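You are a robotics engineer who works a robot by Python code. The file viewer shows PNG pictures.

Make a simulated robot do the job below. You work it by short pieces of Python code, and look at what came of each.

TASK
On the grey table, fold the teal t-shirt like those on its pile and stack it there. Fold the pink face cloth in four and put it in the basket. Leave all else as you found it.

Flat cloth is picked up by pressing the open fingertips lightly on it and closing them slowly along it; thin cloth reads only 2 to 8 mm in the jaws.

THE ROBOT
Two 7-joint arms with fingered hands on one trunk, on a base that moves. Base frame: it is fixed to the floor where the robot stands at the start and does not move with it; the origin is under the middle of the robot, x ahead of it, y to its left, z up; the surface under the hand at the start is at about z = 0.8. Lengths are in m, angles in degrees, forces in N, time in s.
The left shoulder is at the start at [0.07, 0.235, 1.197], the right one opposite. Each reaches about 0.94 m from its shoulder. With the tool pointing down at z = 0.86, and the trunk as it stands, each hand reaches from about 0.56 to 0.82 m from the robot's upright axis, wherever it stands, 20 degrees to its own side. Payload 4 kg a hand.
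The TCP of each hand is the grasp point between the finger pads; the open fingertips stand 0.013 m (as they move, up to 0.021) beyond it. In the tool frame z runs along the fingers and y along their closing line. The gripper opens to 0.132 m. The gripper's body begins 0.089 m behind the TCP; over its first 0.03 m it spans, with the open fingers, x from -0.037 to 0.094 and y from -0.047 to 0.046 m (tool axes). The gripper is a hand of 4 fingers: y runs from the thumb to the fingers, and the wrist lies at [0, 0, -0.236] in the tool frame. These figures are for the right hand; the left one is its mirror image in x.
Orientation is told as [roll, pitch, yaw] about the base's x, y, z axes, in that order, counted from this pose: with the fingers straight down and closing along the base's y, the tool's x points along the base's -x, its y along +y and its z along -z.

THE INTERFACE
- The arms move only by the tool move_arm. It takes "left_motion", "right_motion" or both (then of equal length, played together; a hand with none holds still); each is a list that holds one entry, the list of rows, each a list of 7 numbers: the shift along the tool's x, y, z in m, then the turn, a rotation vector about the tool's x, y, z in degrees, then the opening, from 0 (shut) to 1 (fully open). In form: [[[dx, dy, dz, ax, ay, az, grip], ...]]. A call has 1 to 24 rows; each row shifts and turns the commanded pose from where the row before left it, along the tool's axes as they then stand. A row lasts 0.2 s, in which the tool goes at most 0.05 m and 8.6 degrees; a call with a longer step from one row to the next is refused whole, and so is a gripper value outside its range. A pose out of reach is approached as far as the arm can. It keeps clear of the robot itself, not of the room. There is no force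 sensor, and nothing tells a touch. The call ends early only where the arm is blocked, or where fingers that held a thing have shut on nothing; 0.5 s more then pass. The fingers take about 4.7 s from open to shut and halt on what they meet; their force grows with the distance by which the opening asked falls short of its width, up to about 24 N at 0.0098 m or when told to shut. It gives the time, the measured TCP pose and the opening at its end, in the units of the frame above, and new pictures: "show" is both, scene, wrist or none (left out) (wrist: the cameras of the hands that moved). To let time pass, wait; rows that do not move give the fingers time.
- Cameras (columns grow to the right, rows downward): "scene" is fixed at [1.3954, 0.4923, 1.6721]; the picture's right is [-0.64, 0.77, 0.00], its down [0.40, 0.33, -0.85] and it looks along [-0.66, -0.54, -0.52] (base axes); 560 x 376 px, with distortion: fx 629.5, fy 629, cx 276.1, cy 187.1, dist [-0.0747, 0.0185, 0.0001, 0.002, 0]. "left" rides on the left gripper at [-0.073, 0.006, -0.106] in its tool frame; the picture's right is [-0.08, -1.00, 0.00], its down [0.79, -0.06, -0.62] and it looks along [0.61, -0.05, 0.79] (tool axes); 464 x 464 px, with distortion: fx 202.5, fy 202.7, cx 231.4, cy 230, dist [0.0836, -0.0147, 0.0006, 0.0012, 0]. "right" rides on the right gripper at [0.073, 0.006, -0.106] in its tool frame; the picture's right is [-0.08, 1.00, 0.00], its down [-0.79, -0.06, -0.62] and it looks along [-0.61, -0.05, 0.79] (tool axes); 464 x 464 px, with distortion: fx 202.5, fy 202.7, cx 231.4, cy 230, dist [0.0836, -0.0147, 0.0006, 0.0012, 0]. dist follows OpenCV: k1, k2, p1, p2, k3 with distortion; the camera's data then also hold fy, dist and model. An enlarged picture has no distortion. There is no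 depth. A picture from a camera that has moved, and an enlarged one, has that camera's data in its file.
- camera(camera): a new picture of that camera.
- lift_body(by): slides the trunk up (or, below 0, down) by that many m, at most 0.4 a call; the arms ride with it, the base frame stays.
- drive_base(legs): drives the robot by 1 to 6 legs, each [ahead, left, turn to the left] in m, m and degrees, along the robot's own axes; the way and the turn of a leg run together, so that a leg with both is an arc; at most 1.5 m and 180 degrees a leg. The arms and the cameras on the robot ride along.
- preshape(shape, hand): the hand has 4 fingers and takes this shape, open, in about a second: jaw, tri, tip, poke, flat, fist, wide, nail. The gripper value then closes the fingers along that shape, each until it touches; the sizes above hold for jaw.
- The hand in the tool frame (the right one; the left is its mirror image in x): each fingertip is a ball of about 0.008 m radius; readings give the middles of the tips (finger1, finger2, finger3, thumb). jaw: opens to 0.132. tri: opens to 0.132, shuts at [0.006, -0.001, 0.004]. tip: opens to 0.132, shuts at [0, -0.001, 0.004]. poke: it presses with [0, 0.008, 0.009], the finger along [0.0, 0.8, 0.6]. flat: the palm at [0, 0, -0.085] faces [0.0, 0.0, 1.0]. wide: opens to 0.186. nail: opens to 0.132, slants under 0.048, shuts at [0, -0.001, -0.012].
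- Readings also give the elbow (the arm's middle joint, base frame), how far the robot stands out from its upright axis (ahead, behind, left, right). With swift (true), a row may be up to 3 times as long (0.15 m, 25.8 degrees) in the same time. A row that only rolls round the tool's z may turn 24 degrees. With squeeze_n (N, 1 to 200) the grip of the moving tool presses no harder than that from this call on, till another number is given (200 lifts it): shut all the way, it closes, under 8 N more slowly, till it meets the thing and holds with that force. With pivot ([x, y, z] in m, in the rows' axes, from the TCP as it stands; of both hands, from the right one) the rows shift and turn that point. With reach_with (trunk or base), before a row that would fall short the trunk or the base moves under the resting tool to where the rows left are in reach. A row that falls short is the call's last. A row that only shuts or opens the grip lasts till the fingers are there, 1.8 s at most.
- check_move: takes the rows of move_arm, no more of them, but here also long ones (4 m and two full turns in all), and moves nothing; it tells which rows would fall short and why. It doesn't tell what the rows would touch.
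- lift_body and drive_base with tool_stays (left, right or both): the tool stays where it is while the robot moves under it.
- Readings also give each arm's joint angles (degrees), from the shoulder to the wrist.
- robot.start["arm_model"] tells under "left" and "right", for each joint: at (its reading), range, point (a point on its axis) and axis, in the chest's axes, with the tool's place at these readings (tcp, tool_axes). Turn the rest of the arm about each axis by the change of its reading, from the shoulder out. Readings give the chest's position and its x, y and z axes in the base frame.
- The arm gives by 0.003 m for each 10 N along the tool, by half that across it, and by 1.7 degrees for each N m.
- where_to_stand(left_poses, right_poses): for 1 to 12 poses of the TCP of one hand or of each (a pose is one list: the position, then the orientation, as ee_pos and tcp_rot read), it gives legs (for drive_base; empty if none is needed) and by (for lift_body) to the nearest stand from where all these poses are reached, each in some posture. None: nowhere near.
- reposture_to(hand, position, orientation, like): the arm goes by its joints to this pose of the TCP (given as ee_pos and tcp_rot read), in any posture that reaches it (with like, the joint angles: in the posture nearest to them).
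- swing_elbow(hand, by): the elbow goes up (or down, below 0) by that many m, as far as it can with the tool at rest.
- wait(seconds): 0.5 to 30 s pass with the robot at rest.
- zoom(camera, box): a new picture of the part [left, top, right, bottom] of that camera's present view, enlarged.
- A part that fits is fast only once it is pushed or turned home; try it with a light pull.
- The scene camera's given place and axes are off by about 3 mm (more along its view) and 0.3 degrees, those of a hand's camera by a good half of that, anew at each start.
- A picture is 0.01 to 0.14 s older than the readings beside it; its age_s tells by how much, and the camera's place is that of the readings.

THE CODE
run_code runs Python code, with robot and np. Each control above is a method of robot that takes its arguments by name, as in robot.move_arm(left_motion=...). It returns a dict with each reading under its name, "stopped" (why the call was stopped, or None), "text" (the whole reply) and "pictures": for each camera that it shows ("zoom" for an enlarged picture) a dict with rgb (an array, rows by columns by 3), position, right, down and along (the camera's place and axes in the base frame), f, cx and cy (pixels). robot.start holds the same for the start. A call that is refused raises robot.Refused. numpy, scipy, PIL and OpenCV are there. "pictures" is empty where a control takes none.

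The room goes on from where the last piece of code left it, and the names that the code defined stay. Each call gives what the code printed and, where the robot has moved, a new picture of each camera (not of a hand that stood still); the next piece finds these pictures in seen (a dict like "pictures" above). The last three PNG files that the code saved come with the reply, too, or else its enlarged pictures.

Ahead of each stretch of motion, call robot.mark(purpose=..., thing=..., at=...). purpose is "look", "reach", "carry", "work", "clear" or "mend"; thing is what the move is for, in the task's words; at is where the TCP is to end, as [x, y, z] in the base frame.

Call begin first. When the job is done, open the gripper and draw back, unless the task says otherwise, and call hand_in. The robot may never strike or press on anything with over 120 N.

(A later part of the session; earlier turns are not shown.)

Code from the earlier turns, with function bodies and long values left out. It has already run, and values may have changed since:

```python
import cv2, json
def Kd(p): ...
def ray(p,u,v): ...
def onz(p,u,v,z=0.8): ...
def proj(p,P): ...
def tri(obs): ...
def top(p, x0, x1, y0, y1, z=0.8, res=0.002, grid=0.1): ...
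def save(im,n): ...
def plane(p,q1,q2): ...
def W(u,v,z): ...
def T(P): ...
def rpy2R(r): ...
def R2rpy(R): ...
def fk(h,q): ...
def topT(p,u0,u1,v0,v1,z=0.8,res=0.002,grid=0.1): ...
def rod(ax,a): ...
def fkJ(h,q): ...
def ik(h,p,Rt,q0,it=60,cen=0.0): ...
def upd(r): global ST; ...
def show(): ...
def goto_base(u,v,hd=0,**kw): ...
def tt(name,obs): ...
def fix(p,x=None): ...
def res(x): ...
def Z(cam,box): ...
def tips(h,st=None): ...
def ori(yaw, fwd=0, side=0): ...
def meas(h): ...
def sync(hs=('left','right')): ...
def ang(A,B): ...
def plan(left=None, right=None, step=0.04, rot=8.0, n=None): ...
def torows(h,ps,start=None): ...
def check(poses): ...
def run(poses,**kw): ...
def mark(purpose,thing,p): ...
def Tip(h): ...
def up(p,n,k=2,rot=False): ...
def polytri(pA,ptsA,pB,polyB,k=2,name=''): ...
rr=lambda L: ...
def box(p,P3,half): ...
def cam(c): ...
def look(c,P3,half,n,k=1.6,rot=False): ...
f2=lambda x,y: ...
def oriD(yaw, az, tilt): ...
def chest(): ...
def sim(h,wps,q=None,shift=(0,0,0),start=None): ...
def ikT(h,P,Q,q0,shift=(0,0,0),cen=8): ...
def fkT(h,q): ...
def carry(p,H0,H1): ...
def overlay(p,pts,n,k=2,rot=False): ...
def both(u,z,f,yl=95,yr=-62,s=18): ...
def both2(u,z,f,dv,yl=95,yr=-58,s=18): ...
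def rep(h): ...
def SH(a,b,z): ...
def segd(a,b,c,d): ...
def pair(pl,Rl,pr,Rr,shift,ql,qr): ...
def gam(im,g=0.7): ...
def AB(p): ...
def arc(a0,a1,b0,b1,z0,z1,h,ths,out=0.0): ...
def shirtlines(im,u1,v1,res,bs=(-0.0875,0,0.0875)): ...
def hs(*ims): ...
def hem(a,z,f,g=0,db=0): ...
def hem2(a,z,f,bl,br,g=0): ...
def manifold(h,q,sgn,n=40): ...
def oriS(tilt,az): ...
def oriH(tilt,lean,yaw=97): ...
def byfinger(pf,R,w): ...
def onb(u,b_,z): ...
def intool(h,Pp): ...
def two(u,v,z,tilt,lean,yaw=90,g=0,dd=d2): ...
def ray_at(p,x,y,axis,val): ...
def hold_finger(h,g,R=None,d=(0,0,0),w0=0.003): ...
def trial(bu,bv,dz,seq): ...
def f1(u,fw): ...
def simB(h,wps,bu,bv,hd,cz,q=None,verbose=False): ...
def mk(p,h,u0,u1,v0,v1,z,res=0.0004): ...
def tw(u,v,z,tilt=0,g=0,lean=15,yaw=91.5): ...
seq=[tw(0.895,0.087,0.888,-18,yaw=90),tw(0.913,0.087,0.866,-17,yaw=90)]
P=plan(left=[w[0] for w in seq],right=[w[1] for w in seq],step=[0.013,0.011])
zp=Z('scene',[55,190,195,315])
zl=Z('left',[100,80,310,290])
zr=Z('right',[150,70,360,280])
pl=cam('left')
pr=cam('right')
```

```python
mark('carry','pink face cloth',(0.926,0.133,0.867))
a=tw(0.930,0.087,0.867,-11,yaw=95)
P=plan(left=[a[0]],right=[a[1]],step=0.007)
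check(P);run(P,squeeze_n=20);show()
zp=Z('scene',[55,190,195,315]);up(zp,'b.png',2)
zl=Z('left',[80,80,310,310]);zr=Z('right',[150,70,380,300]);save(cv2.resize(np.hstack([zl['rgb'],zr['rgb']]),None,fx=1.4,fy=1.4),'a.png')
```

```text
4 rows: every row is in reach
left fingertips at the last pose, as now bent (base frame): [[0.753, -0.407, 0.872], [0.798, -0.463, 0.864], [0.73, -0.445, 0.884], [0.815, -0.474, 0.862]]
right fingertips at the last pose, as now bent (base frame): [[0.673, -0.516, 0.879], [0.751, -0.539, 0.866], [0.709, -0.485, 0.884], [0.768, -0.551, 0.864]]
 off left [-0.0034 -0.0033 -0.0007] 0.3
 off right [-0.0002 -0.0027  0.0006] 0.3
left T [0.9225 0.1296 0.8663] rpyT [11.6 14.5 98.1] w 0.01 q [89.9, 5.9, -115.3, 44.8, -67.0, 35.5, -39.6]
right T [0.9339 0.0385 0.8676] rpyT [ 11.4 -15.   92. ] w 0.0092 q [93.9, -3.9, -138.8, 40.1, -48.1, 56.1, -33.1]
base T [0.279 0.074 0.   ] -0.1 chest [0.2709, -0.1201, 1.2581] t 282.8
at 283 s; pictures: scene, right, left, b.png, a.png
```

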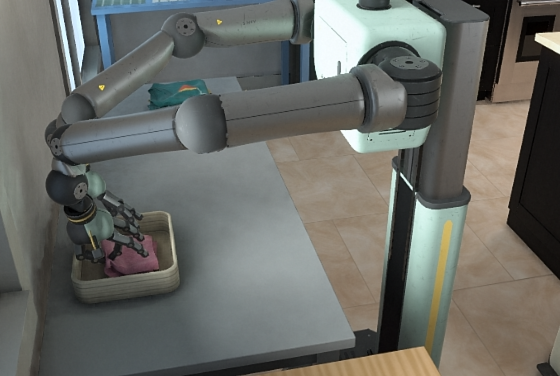

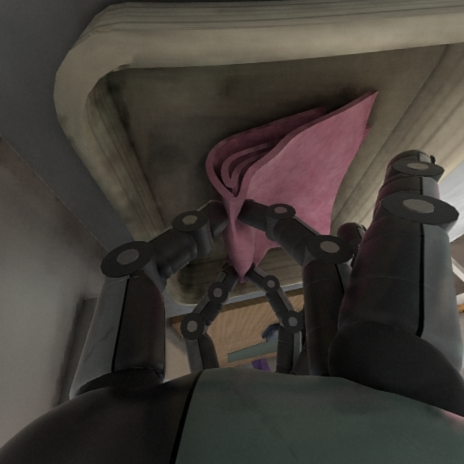

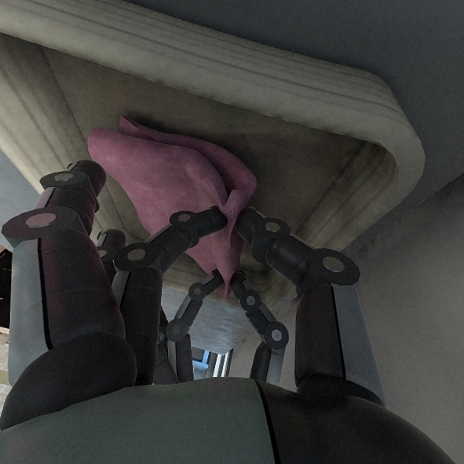

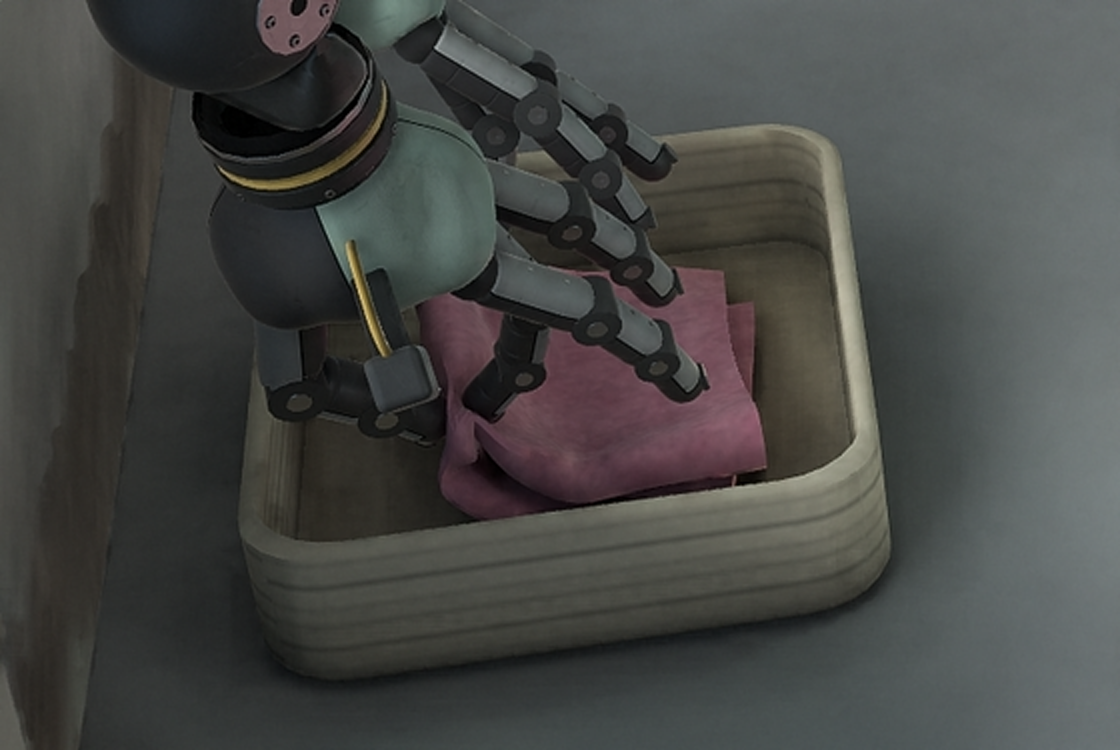

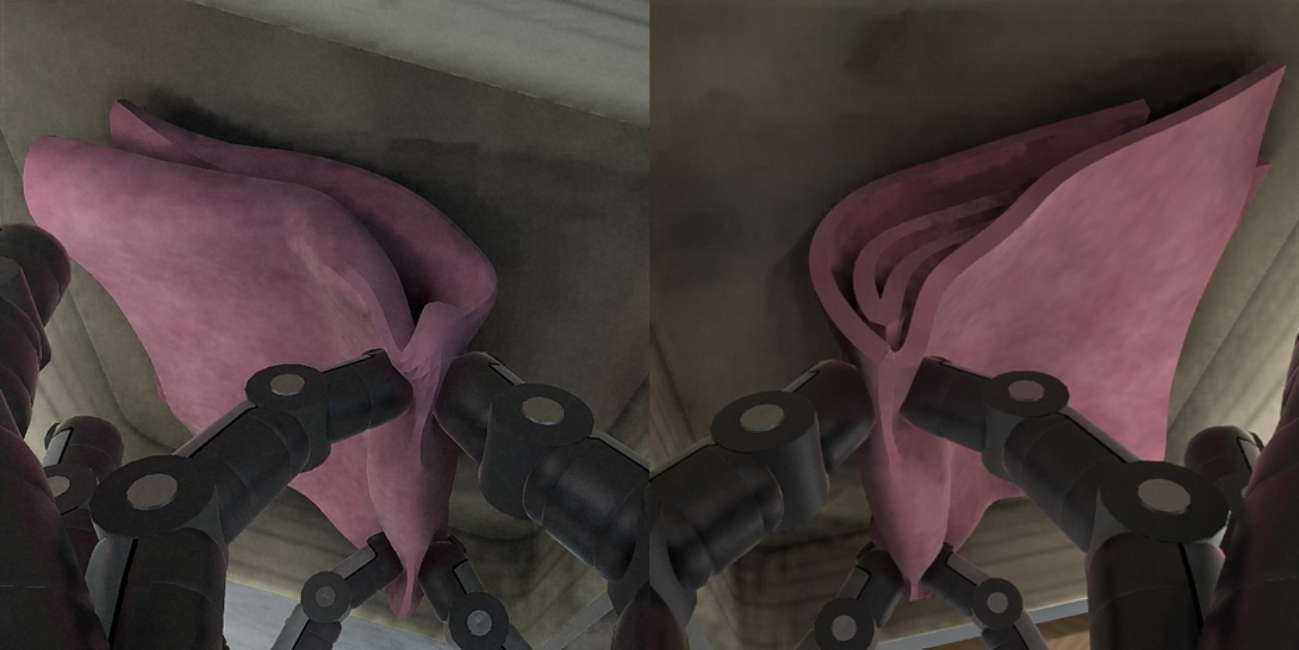

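```python
mark('mend','pink face cloth',(0.825,0.133,0.943))
seq=[tw(0.905,0.087,0.90,-16,yaw=92),tw(0.875,0.087,0.935,-22,yaw=90),tw(0.826,0.087,0.942,-26,yaw=90)]
P=plan(left=[w[0] for w in seq],right=[w[1] for w in seq],step=0.018)
check(P);run(P,squeeze_n=20);show()
zp=Z('scene',[65,170,215,315]);up(zp,'b.png',2)
zl=Z('left',[130,60,330,260]);zr=Z('right',[130,50,330,250]);save(cv2.resize(np.hstack([zl['rgb'],zr['rgb']]),None,fx=1.4,fy=1.4),'a.png')
```

```text
9 rows: every row is in reach
left fingertips at the last pose, as now bent (base frame): [[0.683, -0.344, 0.967], [0.72, -0.401, 0.942], [0.66, -0.382, 0.979], [0.736, -0.412, 0.935]]
right fingertips at the last pose, as now bent (base frame): [[0.595, -0.446, 0.977], [0.666, -0.472, 0.943], [0.634, -0.419, 0.978], [0.681, -0.484, 0.936]]
 off left [-0.0029 -0.0035 -0.0007] 0.1
 off right [-0.0007 -0.0033  0.0007] 0.4
left T [0.8231 0.1295 0.9413] rpyT [26.9 13.5 96.8] w 0.0095 q [101.5, 11.3, -121.1, 66.1, -69.4, 51.3, -31.5]
right T [0.8253 0.0377 0.9427] rpyT [ 26.9 -13.8  83.1] w 0.0085 q [103.5, 8.1, -125.6, 66.2, -61.8, 55.2, -25.3]
base T [0.279 0.074 0.   ] -0.1 chest [0.2706, -0.12, 1.2564] t 285.7
at 287 s; pictures: scene, right, left, b.png, a.png
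```

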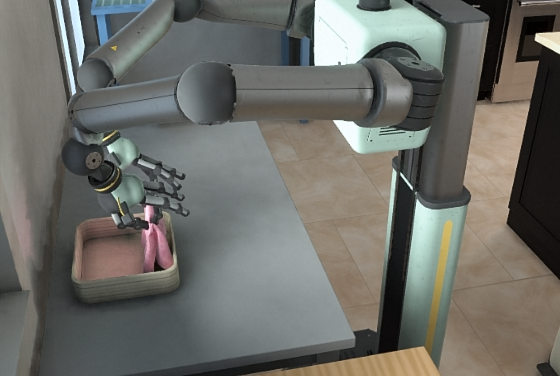

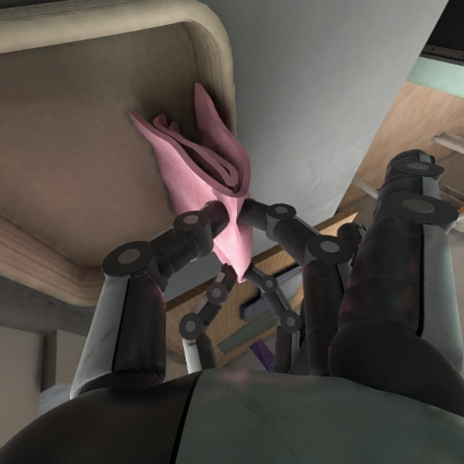

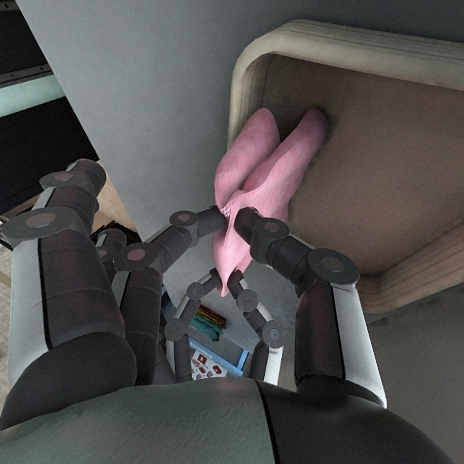

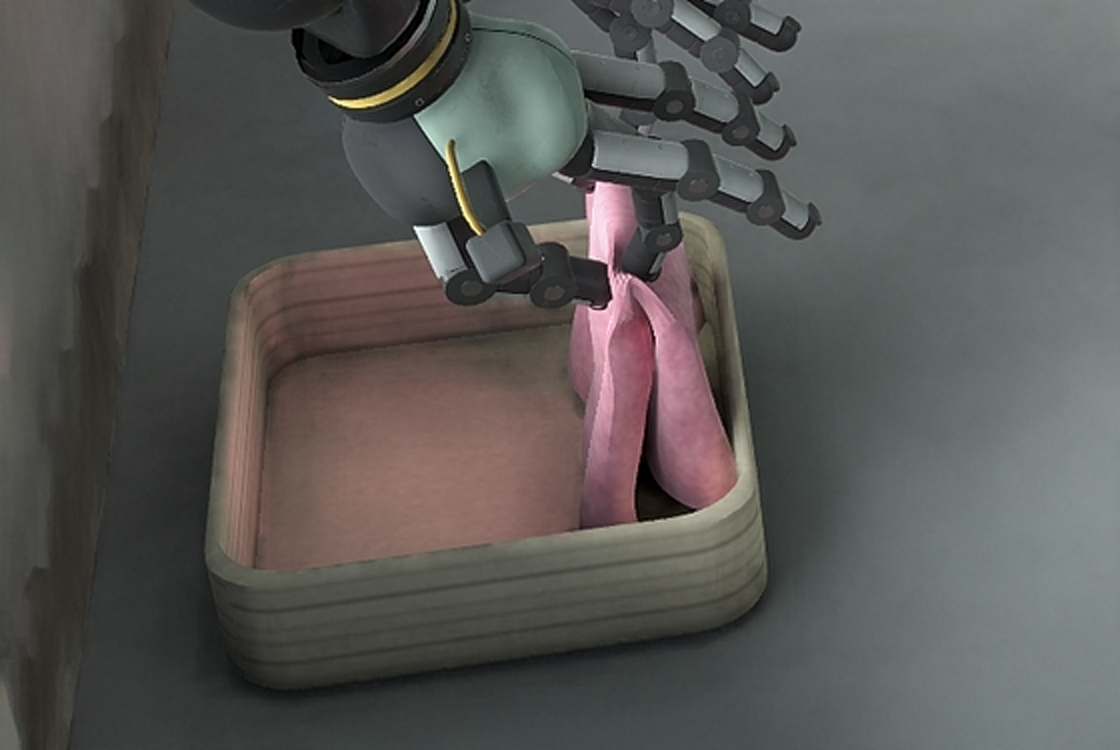

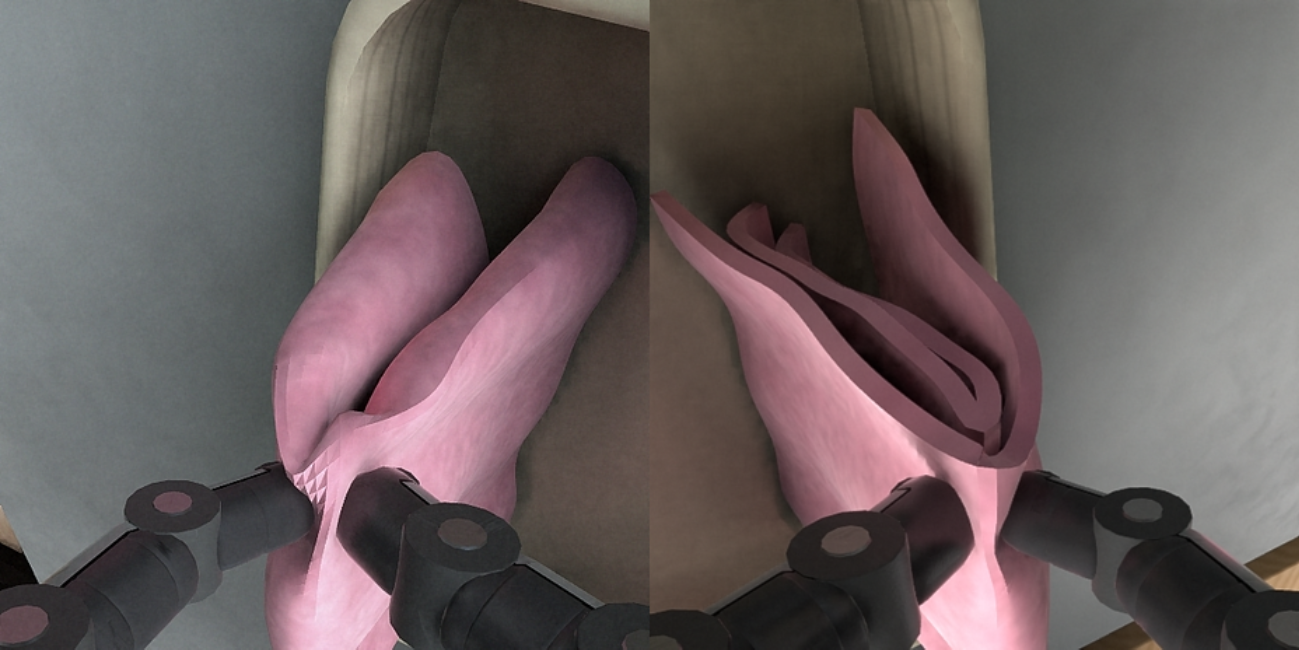

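```python
for nm,(x,y) in dict(lead=(658,198),in1=(757,205),in2=(793,225),trail=(860,110)).items():
    print(nm,[T(onz(zr,(x-650)/1.4,y/1.4,z)).round(3) for z in (0.809,0.82)])
for nm,(x,y) in dict(leadL=(597,160),trailL=(432,155)).items():
    print(nm,[T(onz(zl,x/1.4,y/1.4,z)).round(3) for z in (0.812,0.825)])
zr2=Z('right',[120,80,250,210]);up(zr2,'a.png',1.8);rep('left');rep('right')
```

```text
lead [array([0.853, 0.017, 0.809]), array([0.853, 0.013, 0.82 ])]
in1 [array([0.828, 0.026, 0.809]), array([0.83 , 0.021, 0.82 ])]
in2 [array([0.82 , 0.034, 0.809]), array([0.822, 0.029, 0.82 ])]
trail [array([0.792, 0.01 , 0.809]), array([0.796, 0.006, 0.82 ])]
leadL [array([0.836, 0.15 , 0.812]), array([0.838, 0.155, 0.825])]
trailL [array([0.79 , 0.139, 0.812]), array([0.794, 0.144, 0.825])]
left cmd [0.826 0.133 0.942] meas [0.8231 0.1295 0.9413] w 0.0095 [[-0.0231, 0.0773, 0.0036], [0.0, 0.0085, 0.0045], [0.0226, 0.0775, 0.0025], [0.0001, -0.0112, 0.0021]] 285.7
right cmd [0.826 0.041 0.942] meas [0.8253 0.0377 0.9427] w 0.0085 [[0.0232, 0.0891, -0.0014], [0.0, 0.0098, 0.0035], [-0.0229, 0.0769, 0.0037], [-0.0004, -0.0103, 0.002]] 285.7
at 287 s; pictures: a.png
```

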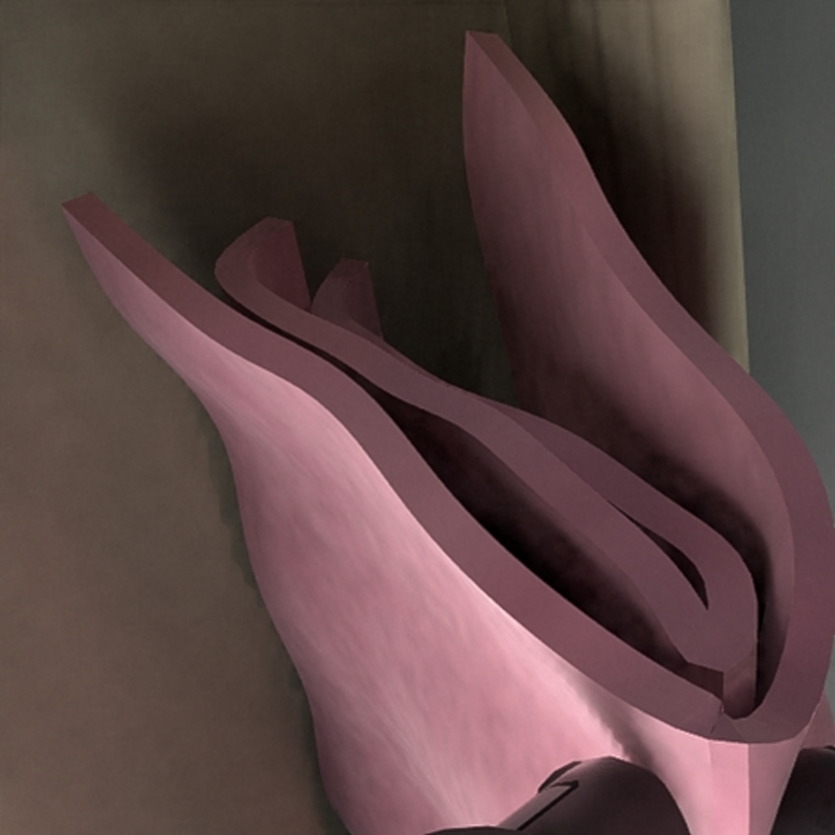

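```python
mark('mend','pink face cloth',(0.896,0.133,0.914))
seq=[tw(0.838,0.087,0.931,-27,yaw=90),tw(0.862,0.087,0.921,-26,yaw=90),tw(0.896,0.087,0.914,-21,yaw=90)]
P=plan(left=[w[0] for w in seq],right=[w[1] for w in seq],step=0.013)
check(P);run(P,squeeze_n=20);show()
zp=Z('scene',[55,175,205,315]);up(zp,'b.png',2)
zl=Z('left',[130,70,320,260]);zr=Z('right',[140,60,330,250]);save(cv2.resize(np.hstack([zl['rgb'],zr['rgb']]),None,fx=1.4,fy=1.4),'a.png')
```

```text
7 rows: every row is in reach
left fingertips at the last pose, as now bent (base frame): [[0.737, -0.386, 0.932], [0.775, -0.444, 0.913], [0.713, -0.423, 0.944], [0.79, -0.455, 0.908]]
right fingertips at the last pose, as now bent (base frame): [[0.648, -0.488, 0.942], [0.721, -0.515, 0.915], [0.687, -0.46, 0.944], [0.736, -0.528, 0.909]]
 off left [-0.0017 -0.0037 -0.0004] 0.2
 off right [ 0.0005 -0.0027  0.001 ] 0.6
left T [0.8943 0.1293 0.9136] rpyT [21.7 13.8 95.6] w 0.0095 q [97.8, -0.9, -135.1, 43.2, -63.5, 62.5, -38.1]
right T [0.8965 0.0383 0.915 ] rpyT [ 21.5 -14.5  84.5] w 0.0083 q [98.9, -2.4, -137.4, 44.9, -55.4, 64.3, -30.1]
base T [0.279 0.074 0.   ] -0.1 chest [0.2708, -0.1201, 1.2564] t 288.9
at 289 s; pictures: scene, right, left, b.png, a.png
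```

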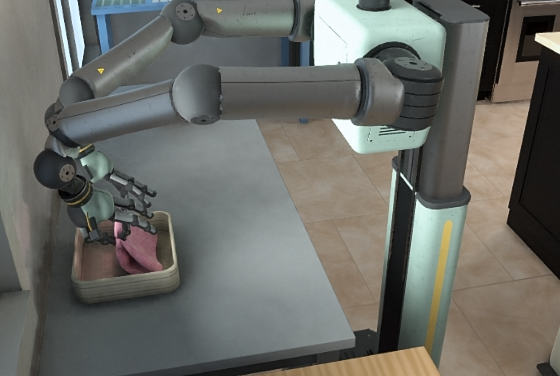

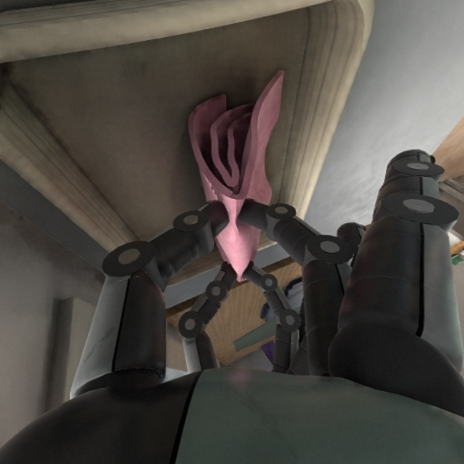

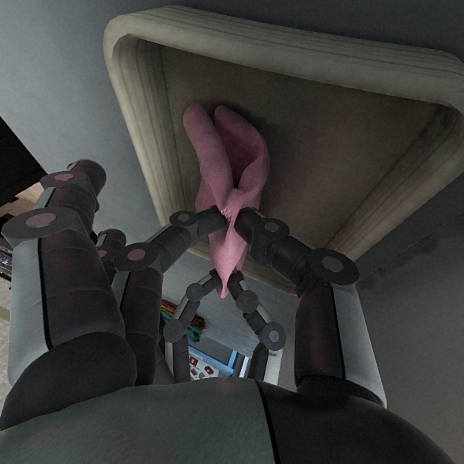

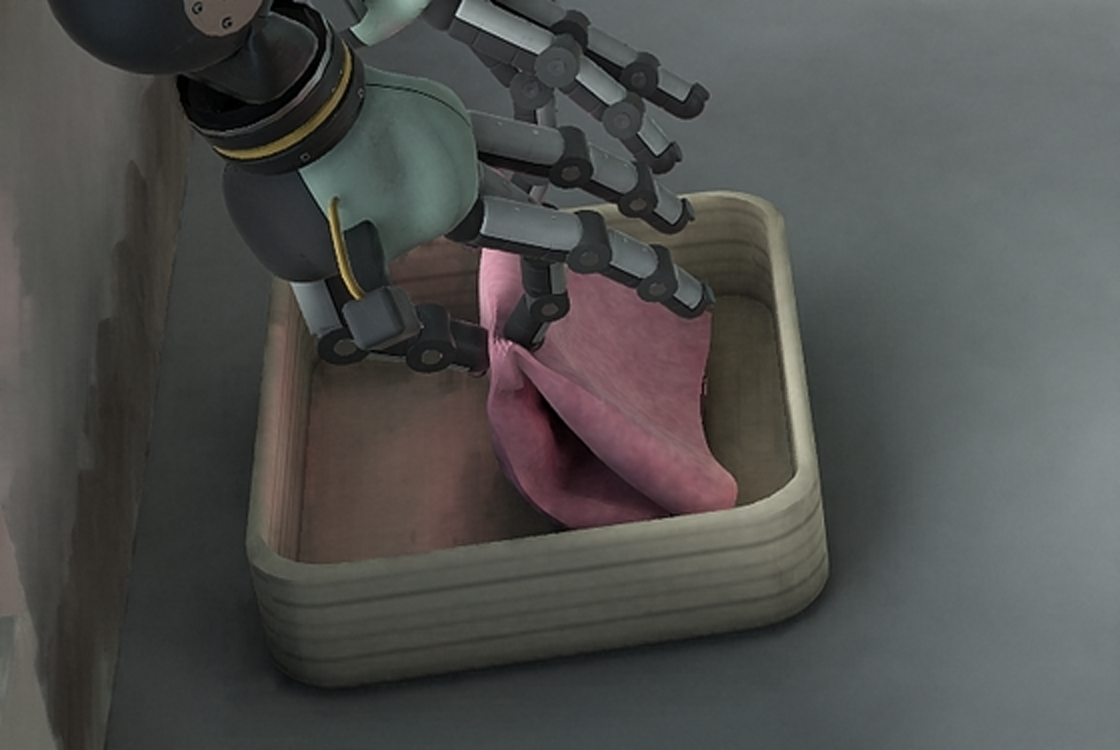

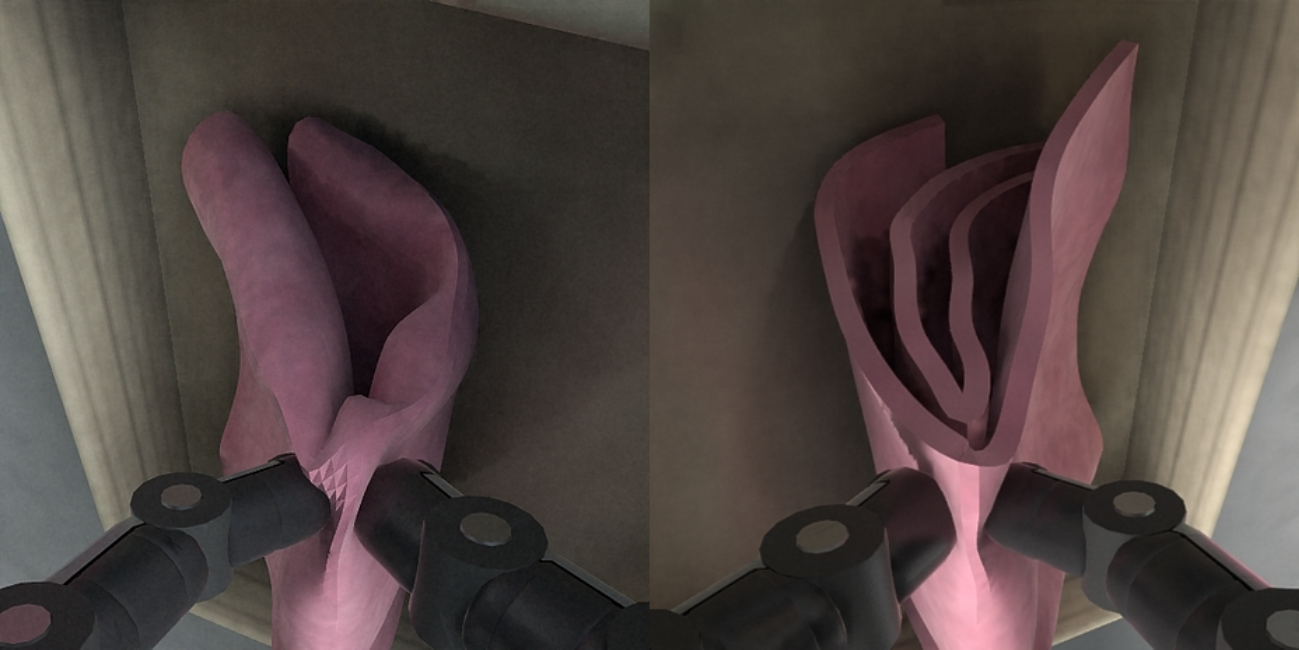

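```python
for nm,(x,y) in dict(lead=(940,118),trail=(1130,42),in1=(1040,147)).items():
    print(nm,[T(onz(zr,(x-650)/1.4,y/1.4,z)).round(3) for z in (0.809,0.82,0.835)])
for nm,(x,y) in dict(leadL=(303,120),trailL=(222,112)).items():
    print(nm,[T(onz(zl,x/1.4,y/1.4,z)).round(3) for z in (0.812,0.825)])
tt('trail',[(zr,(1130-650)/1.4,42/1.4),(zp,711/2,305/2)])
print(T(onz(zp,708/2,385/2,0.815)))
```

```text
lead [array([0.858, 0.013, 0.809]), array([0.862, 0.009, 0.82 ]), array([0.867, 0.003, 0.835])]
trail [array([0.806, 0.007, 0.809]), array([0.813, 0.003, 0.82 ]), array([ 0.822, -0.002,  0.835])]
in1 [array([0.831, 0.026, 0.809]), array([0.836, 0.021, 0.82 ]), array([0.843, 0.014, 0.835])]
leadL [array([0.839, 0.145, 0.812]), array([0.845, 0.151, 0.825])]
trailL [array([0.815, 0.142, 0.812]), array([0.823, 0.148, 0.825])]
trail [8.14e-01 1.00e-04 8.27e-01] [0.0026, 0.0026]
[0.8167382  0.04135362 0.815     ]
at 289 s; pictures: none, as the robot has not moved
```

```python
mark('mend','pink face cloth',(0.903,0.133,0.92))
seq=[tw(0.906,0.087,0.920,2,yaw=92)]
P=plan(left=[w[0] for w in seq],right=[w[1] for w in seq],step=0.013,rot=5)
check(P);run(P,squeeze_n=20);show()
zp=Z('scene',[55,175,205,315]);up(zp,'b.png',2)
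zl=Z('left',[110,70,300,260]);zr=Z('right',[160,60,350,250]);save(cv2.resize(np.hstack([zl['rgb'],zr['rgb']]),None,fx=1.4,fy=1.4),'a.png')
```

```text
5 rows: every row is in reach
left fingertips at the last pose, as now bent (base frame): [[0.74, -0.392, 0.907], [0.782, -0.45, 0.915], [0.713, -0.427, 0.92], [0.798, -0.461, 0.918]]
right fingertips at the last pose, as now bent (base frame): [[0.653, -0.495, 0.912], [0.731, -0.523, 0.917], [0.69, -0.465, 0.92], [0.746, -0.535, 0.919]]
 off left [-0.0032 -0.003  -0.001 ] 0.3
 off right [-0.0006 -0.0033  0.0012] 0.6
left T [0.9012 0.13   0.919 ] rpyT [-1.8 15.1 91.5] w 0.009 q [100.3, 20.6, -114.0, 80.0, -56.6, 17.9, -24.9]
right T [0.907  0.0377 0.9212] rpyT [ -2.2 -15.5  92.3] w 0.0075 q [103.6, 15.5, -120.8, 77.7, -50.0, 23.3, -23.8]
base T [0.279 0.074 0.   ] -0.1 chest [0.2707, -0.1201, 1.2564] t 290.5
at 291 s; pictures: scene, right, left, b.png, a.png
```

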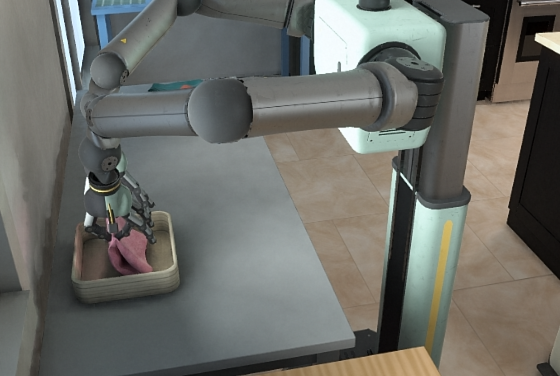

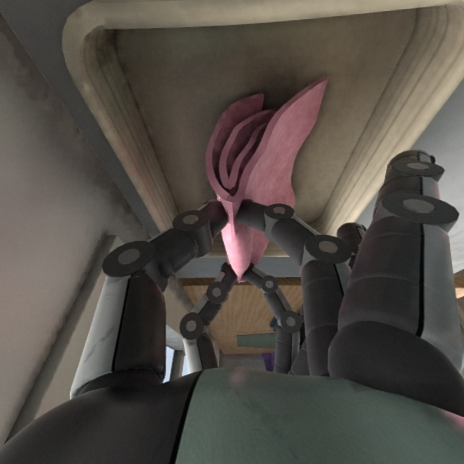

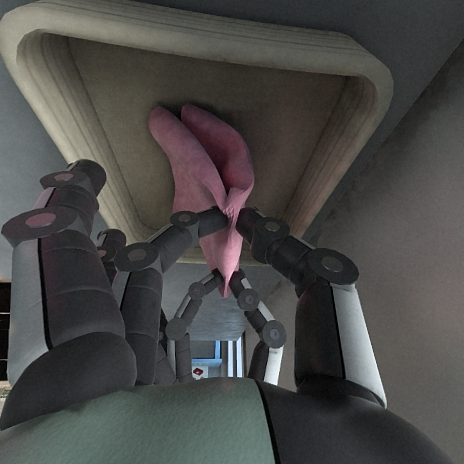

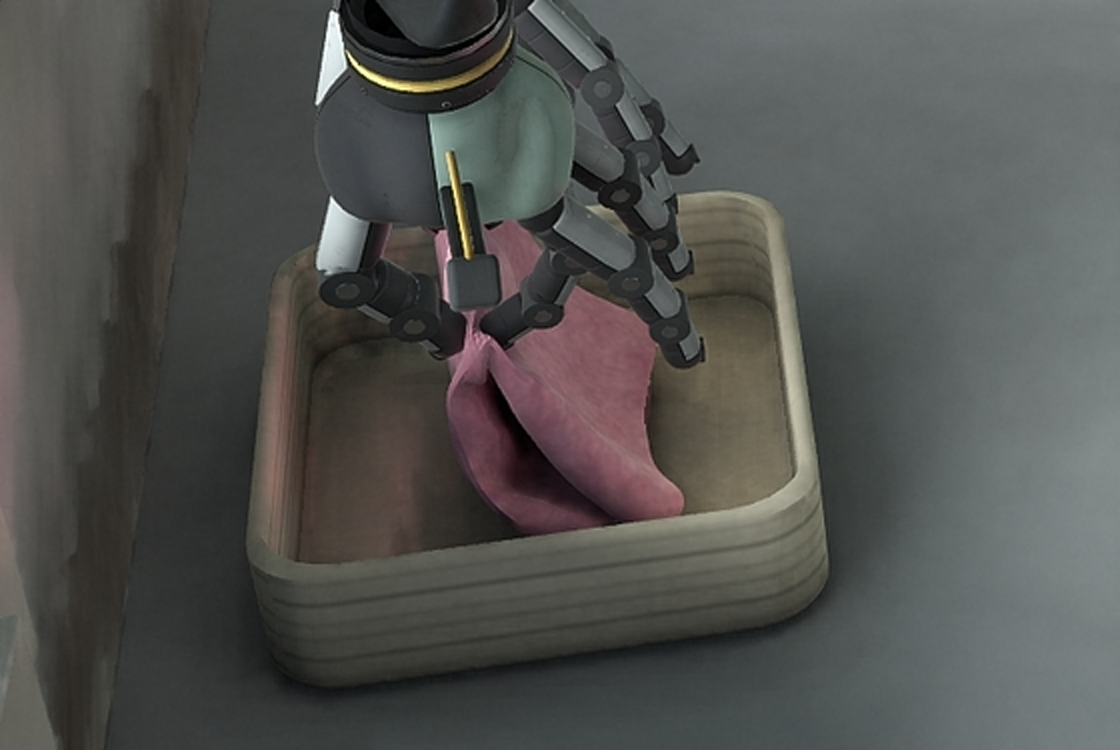

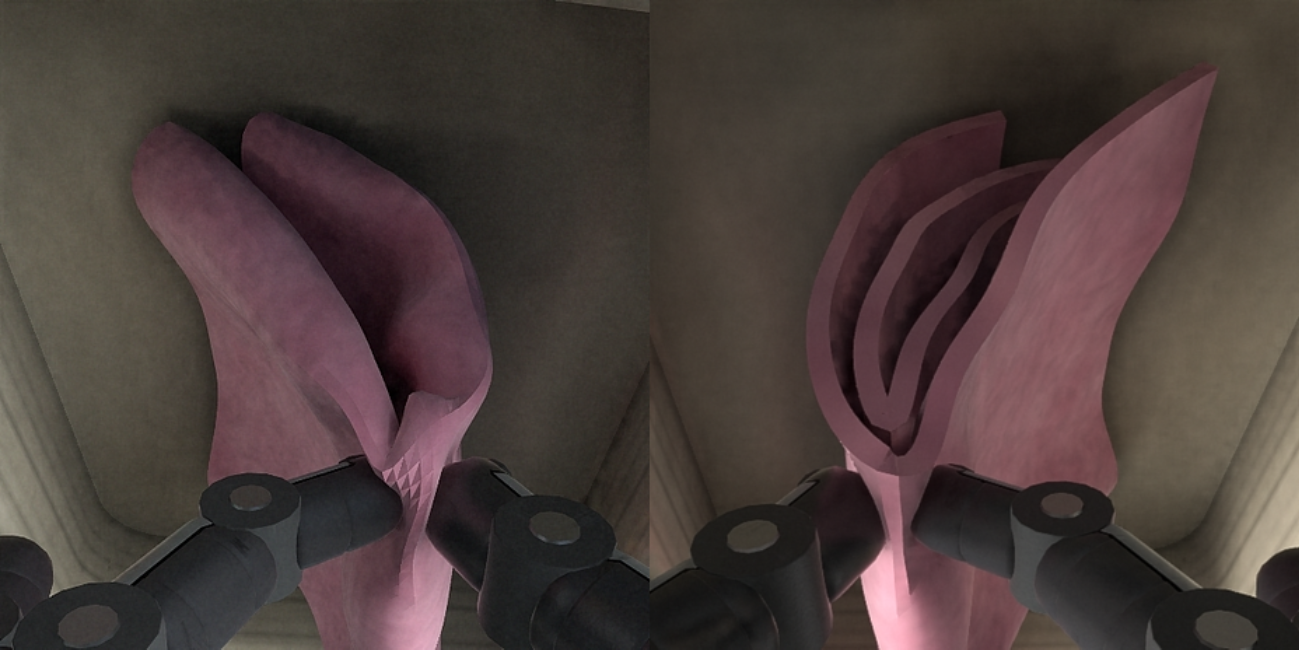

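```python
for nm,(x,y) in dict(lead=(1000,113),trail=(1213,68),in1=(1060,160)).items():
    print(nm,[T(onz(zr,(x-650)/1.4,y/1.4,z)).round(3) for z in (0.809,0.82,0.835)])
for nm,(x,y) in dict(leadL=(260,115),trailL=(163,123)).items():
    print(nm,[T(onz(zl,x/1.4,y/1.4,z)).round(3) for z in (0.812,0.825)])
print(T(onz(zp,652/2,385/2,0.815)),T(onz(zp,684/2,497/2,0.825)))
```

```text
lead [array([0.883, 0.013, 0.809]), array([0.884, 0.009, 0.82 ]), array([0.885, 0.003, 0.835])]
trail [array([0.833, 0.006, 0.809]), array([0.837, 0.002, 0.82 ]), array([ 0.843, -0.003,  0.835])]
in1 [array([0.866, 0.025, 0.809]), array([0.868, 0.02 , 0.82 ]), array([0.871, 0.013, 0.835])]
leadL [array([0.862, 0.146, 0.812]), array([0.864, 0.152, 0.825])]
trailL [array([0.838, 0.142, 0.812]), array([0.842, 0.148, 0.825])]
[0.84056773 0.03592484 0.815     ] [0.83036487 0.13170059 0.825     ]
at 291 s; pictures: none, as the robot has not moved
```

```python
mark('mend','pink face cloth',(0.872,0.133,0.892))
seq=[tw(0.895,0.087,0.914,-22,yaw=90),tw(0.872,0.087,0.893,-28,yaw=90)]
P=plan(left=[w[0] for w in seq],right=[w[1] for w in seq],step=0.011,rot=6)
check(P);run(P,squeeze_n=20);show()
zp=Z('scene',[55,175,205,315]);up(zp,'b.png',2)
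zl=Z('left',[120,70,320,270]);zr=Z('right',[150,60,350,260]);save(cv2.resize(np.hstack([zl['rgb'],zr['rgb']]),None,fx=1.4,fy=1.4),'a.png')
```

```text
8 rows: every row is in reach
left fingertips at the last pose, as now bent (base frame): [[0.72, -0.373, 0.92], [0.757, -0.43, 0.893], [0.697, -0.411, 0.932], [0.772, -0.441, 0.885]]
right fingertips at the last pose, as now bent (base frame): [[0.632, -0.475, 0.931], [0.703, -0.501, 0.895], [0.672, -0.448, 0.932], [0.717, -0.513, 0.887]]
 off left [-0.0023 -0.0034 -0.0009] 0.2
 off right [-0.0002 -0.0028  0.001 ] 0.2
left T [0.8697 0.1296 0.8921] rpyT [28.9 13.1 97. ] w 0.007 q [93.7, -5.3, -143.1, 37.0, -63.9, 73.7, -40.2]
right T [0.8718 0.0382 0.894 ] rpyT [ 28.6 -13.3  82.9] w 0.0065 q [94.9, -6.2, -143.5, 39.2, -56.1, 73.7, -31.2]
base T [0.279 0.074 0.   ] -0.1 chest [0.2707, -0.12, 1.2564] t 292.8
at 293 s; pictures: scene, right, left, b.png, a.png
```

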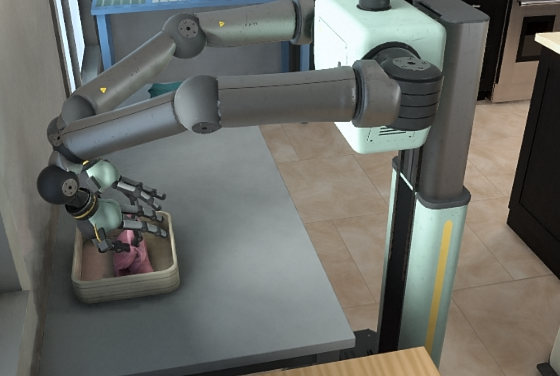

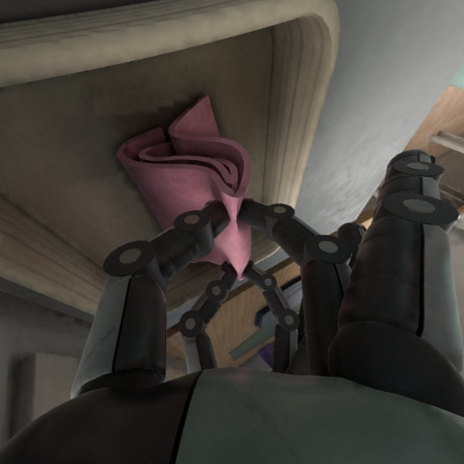

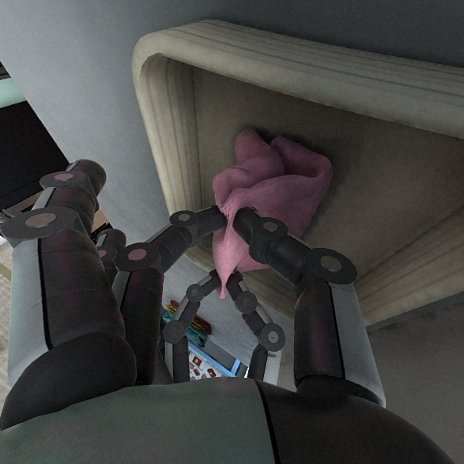

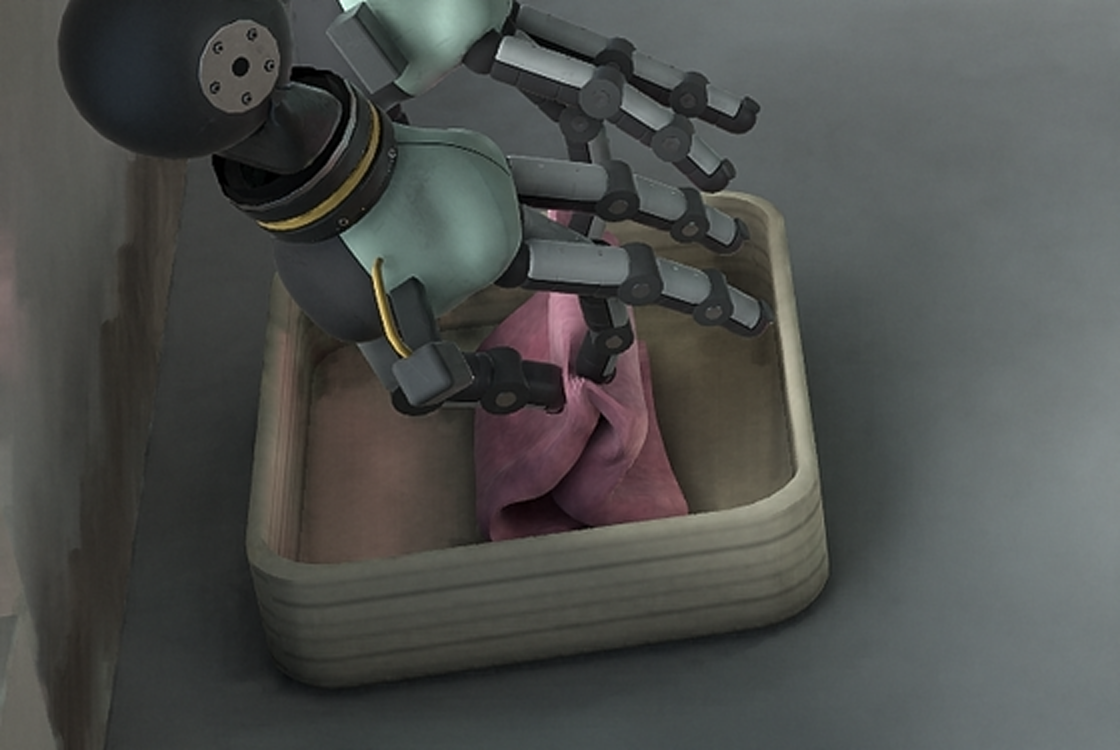

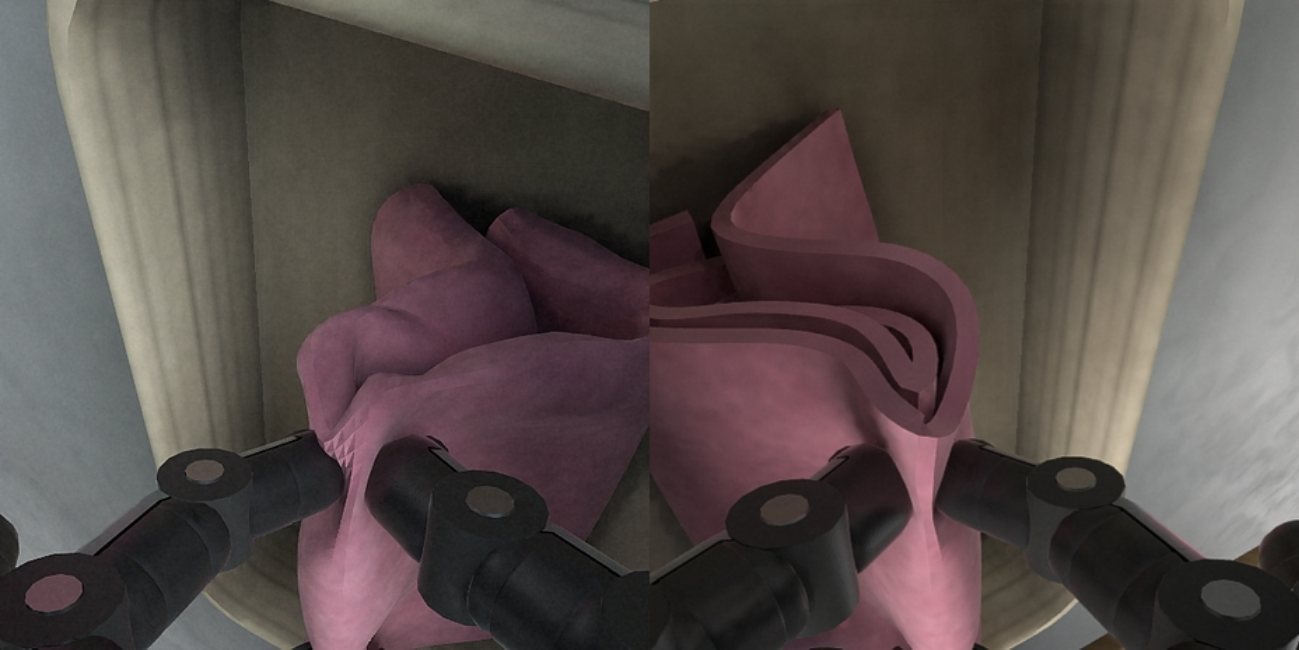

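```python
mark('mend','pink face cloth',(0.73,0.133,0.985))
seq=[tw(0.868,0.087,0.96,-20,yaw=90),tw(0.83,0.087,1.01,-14,yaw=90),tw(0.765,0.087,1.012,-12,yaw=90),tw(0.728,0.087,0.985,-14,yaw=90)]
P=plan(left=[w[0] for w in seq],right=[w[1] for w in seq],step=0.025,rot=6)
check(P);run(P,squeeze_n=24);show();rep('left');rep('right')
zp=Z('scene',[110,160,260,300]);up(zp,'b.png',2)
zl=Z('left',[130,60,330,260]);zr=Z('right',[130,50,330,250]);save(cv2.resize(np.hstack([zl['rgb'],zr['rgb']]),None,fx=1.4,fy=1.4),'a.png')
```

```text
11 rows: every row is in reach
left fingertips at the last pose, as now bent (base frame): [[0.603, -0.281, 0.994], [0.642, -0.34, 0.982], [0.578, -0.317, 1.007], [0.659, -0.352, 0.98]]
right fingertips at the last pose, as now bent (base frame): [[0.514, -0.382, 1.002], [0.589, -0.411, 0.983], [0.553, -0.354, 1.006], [0.604, -0.424, 0.981]]
 off left [-0.003  -0.0032 -0.0012] 0.3
 off right [-0.0002 -0.0027  0.0007] 0.6
left T [0.725  0.1298 0.9838] rpyT [14.6 14.4 93.6] w 0.0063 q [106.0, 30.9, -106.8, 108.5, -65.1, 26.7, -7.6]
right T [0.7278 0.0383 0.9857] rpyT [ 14.5 -15.1  86.1] w 0.006 q [106.2, 27.8, -106.9, 106.9, -63.0, 26.9, -5.3]
base T [0.279 0.074 0.   ] -0.1 chest [0.2698, -0.1193, 1.258] t 296.1
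left cmd [0.728 0.133 0.985] meas [0.725  0.1298 0.9838] w 0.0063 [[-0.0231, 0.0773, 0.0036], [-0.0002, 0.0081, 0.004], [0.0226, 0.0775, 0.0025], [-0.0005, -0.0111, 0.0016]] 296.1
right cmd [0.728 0.041 0.985] meas [0.7278 0.0383 0.9857] w 0.006 [[0.0232, 0.0891, -0.0014], [-0.0002, 0.0094, 0.0037], [-0.0229, 0.0769, 0.0037], [-0.0001, -0.0098, 0.0024]] 296.1
at 297 s; pictures: scene, right, left, b.png, a.png
```

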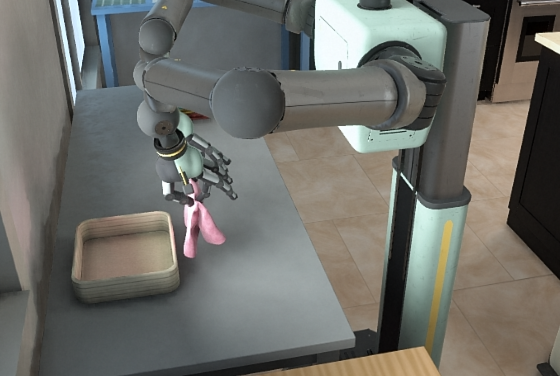

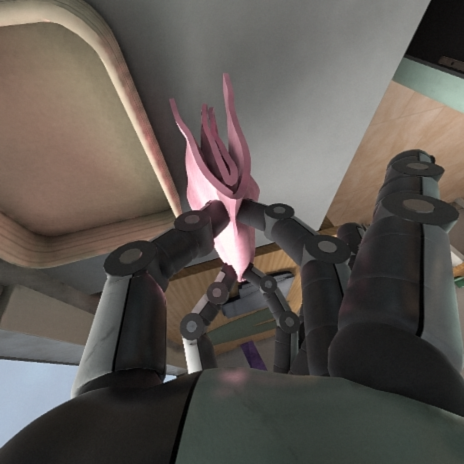

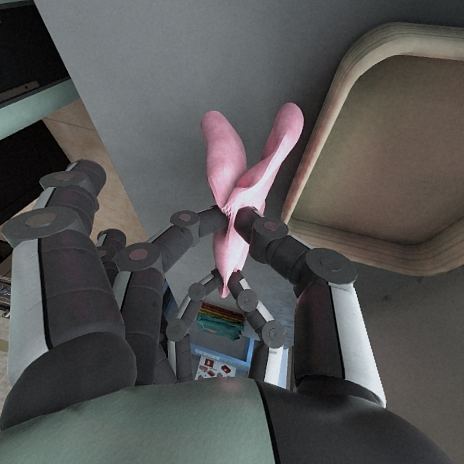

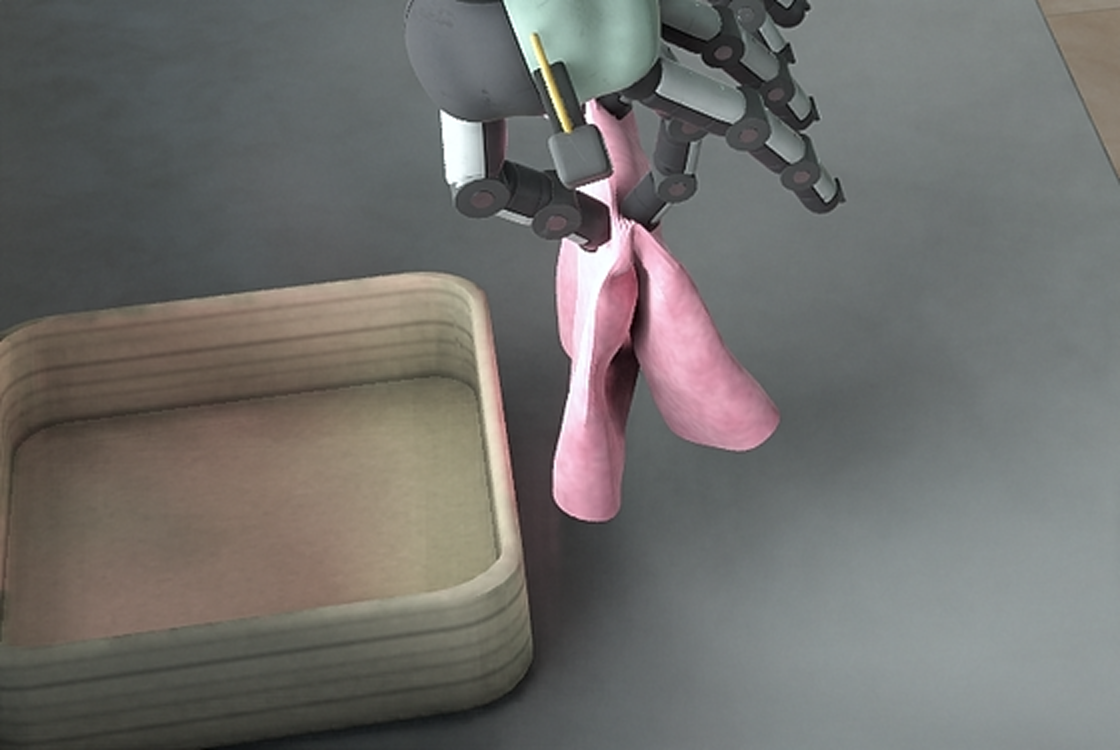

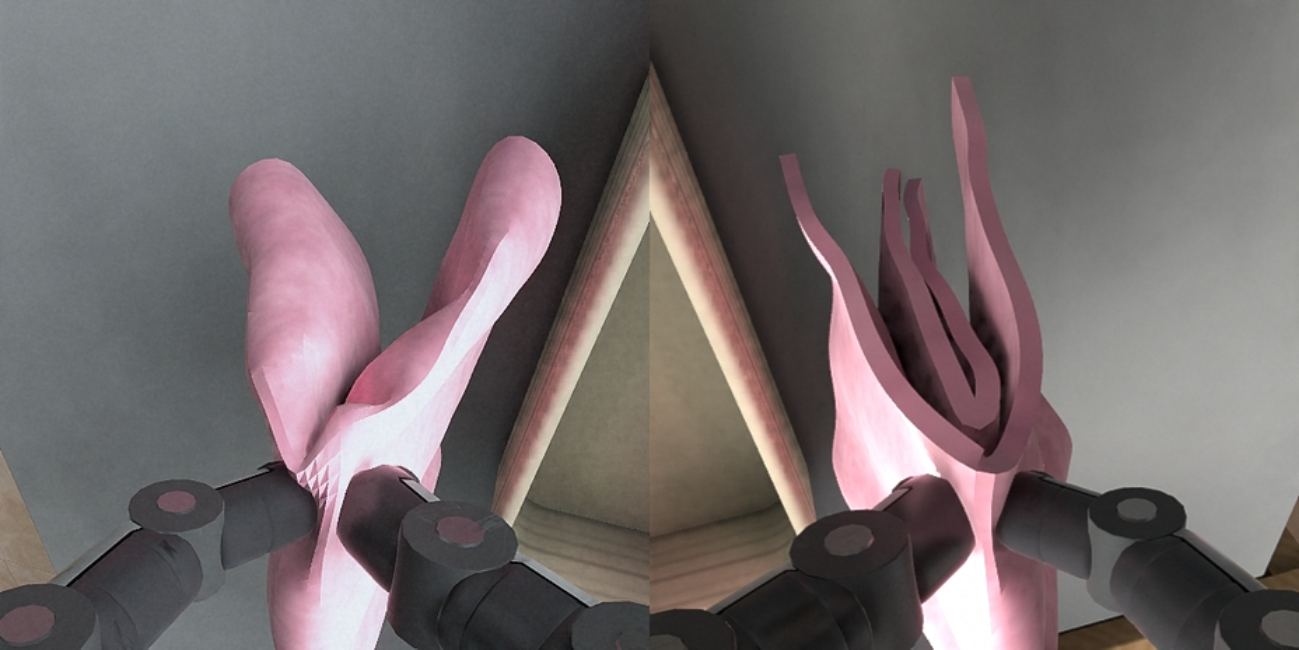

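```python
mark('mend','pink face cloth',(0.868,0.133,0.884))
seq=[tw(0.748,0.087,0.955,-19,yaw=90),tw(0.80,0.087,0.938,-25,yaw=90),tw(0.838,0.087,0.91,-28,yaw=90),tw(0.868,0.087,0.884,-28,yaw=90)]
P=plan(left=[w[0] for w in seq],right=[w[1] for w in seq],step=[0.02,0.018,0.016,0.014],rot=6)
check(P);run(P,squeeze_n=24);show()
zp=Z('scene',[55,175,205,315]);up(zp,'b.png',2)
zl=Z('left',[90,80,300,290]);zr=Z('right',[160,70,370,280]);save(cv2.resize(np.hstack([zl['rgb'],zr['rgb']]),None,fx=1.4,fy=1.4),'a.png')
```

```text
12 rows: every row is in reach
left fingertips at the last pose, as now bent (base frame): [[0.717, -0.37, 0.911], [0.753, -0.427, 0.884], [0.694, -0.408, 0.923], [0.768, -0.437, 0.877]]
right fingertips at the last pose, as now bent (base frame): [[0.629, -0.473, 0.922], [0.7, -0.498, 0.885], [0.668, -0.445, 0.922], [0.713, -0.51, 0.878]]
 off left [-0.0024 -0.0027 -0.0008] 0.3
 off right [-0.0005 -0.0026  0.    ] 0.3
left T [0.8656 0.1303 0.8832] rpyT [28.7 12.9 97.1] w 0.006 q [93.3, -3.8, -140.9, 39.5, -62.8, 70.2, -38.5]
right T [0.8675 0.0384 0.884 ] rpyT [ 28.8 -13.4  82.7] w 0.0063 q [93.2, -6.2, -142.3, 38.3, -57.8, 72.2, -33.0]
base T [0.279 0.074 0.   ] -0.1 chest [0.271, -0.1198, 1.259] t 300.3
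at 300 s; pictures: scene, right, left, b.png, a.png
```

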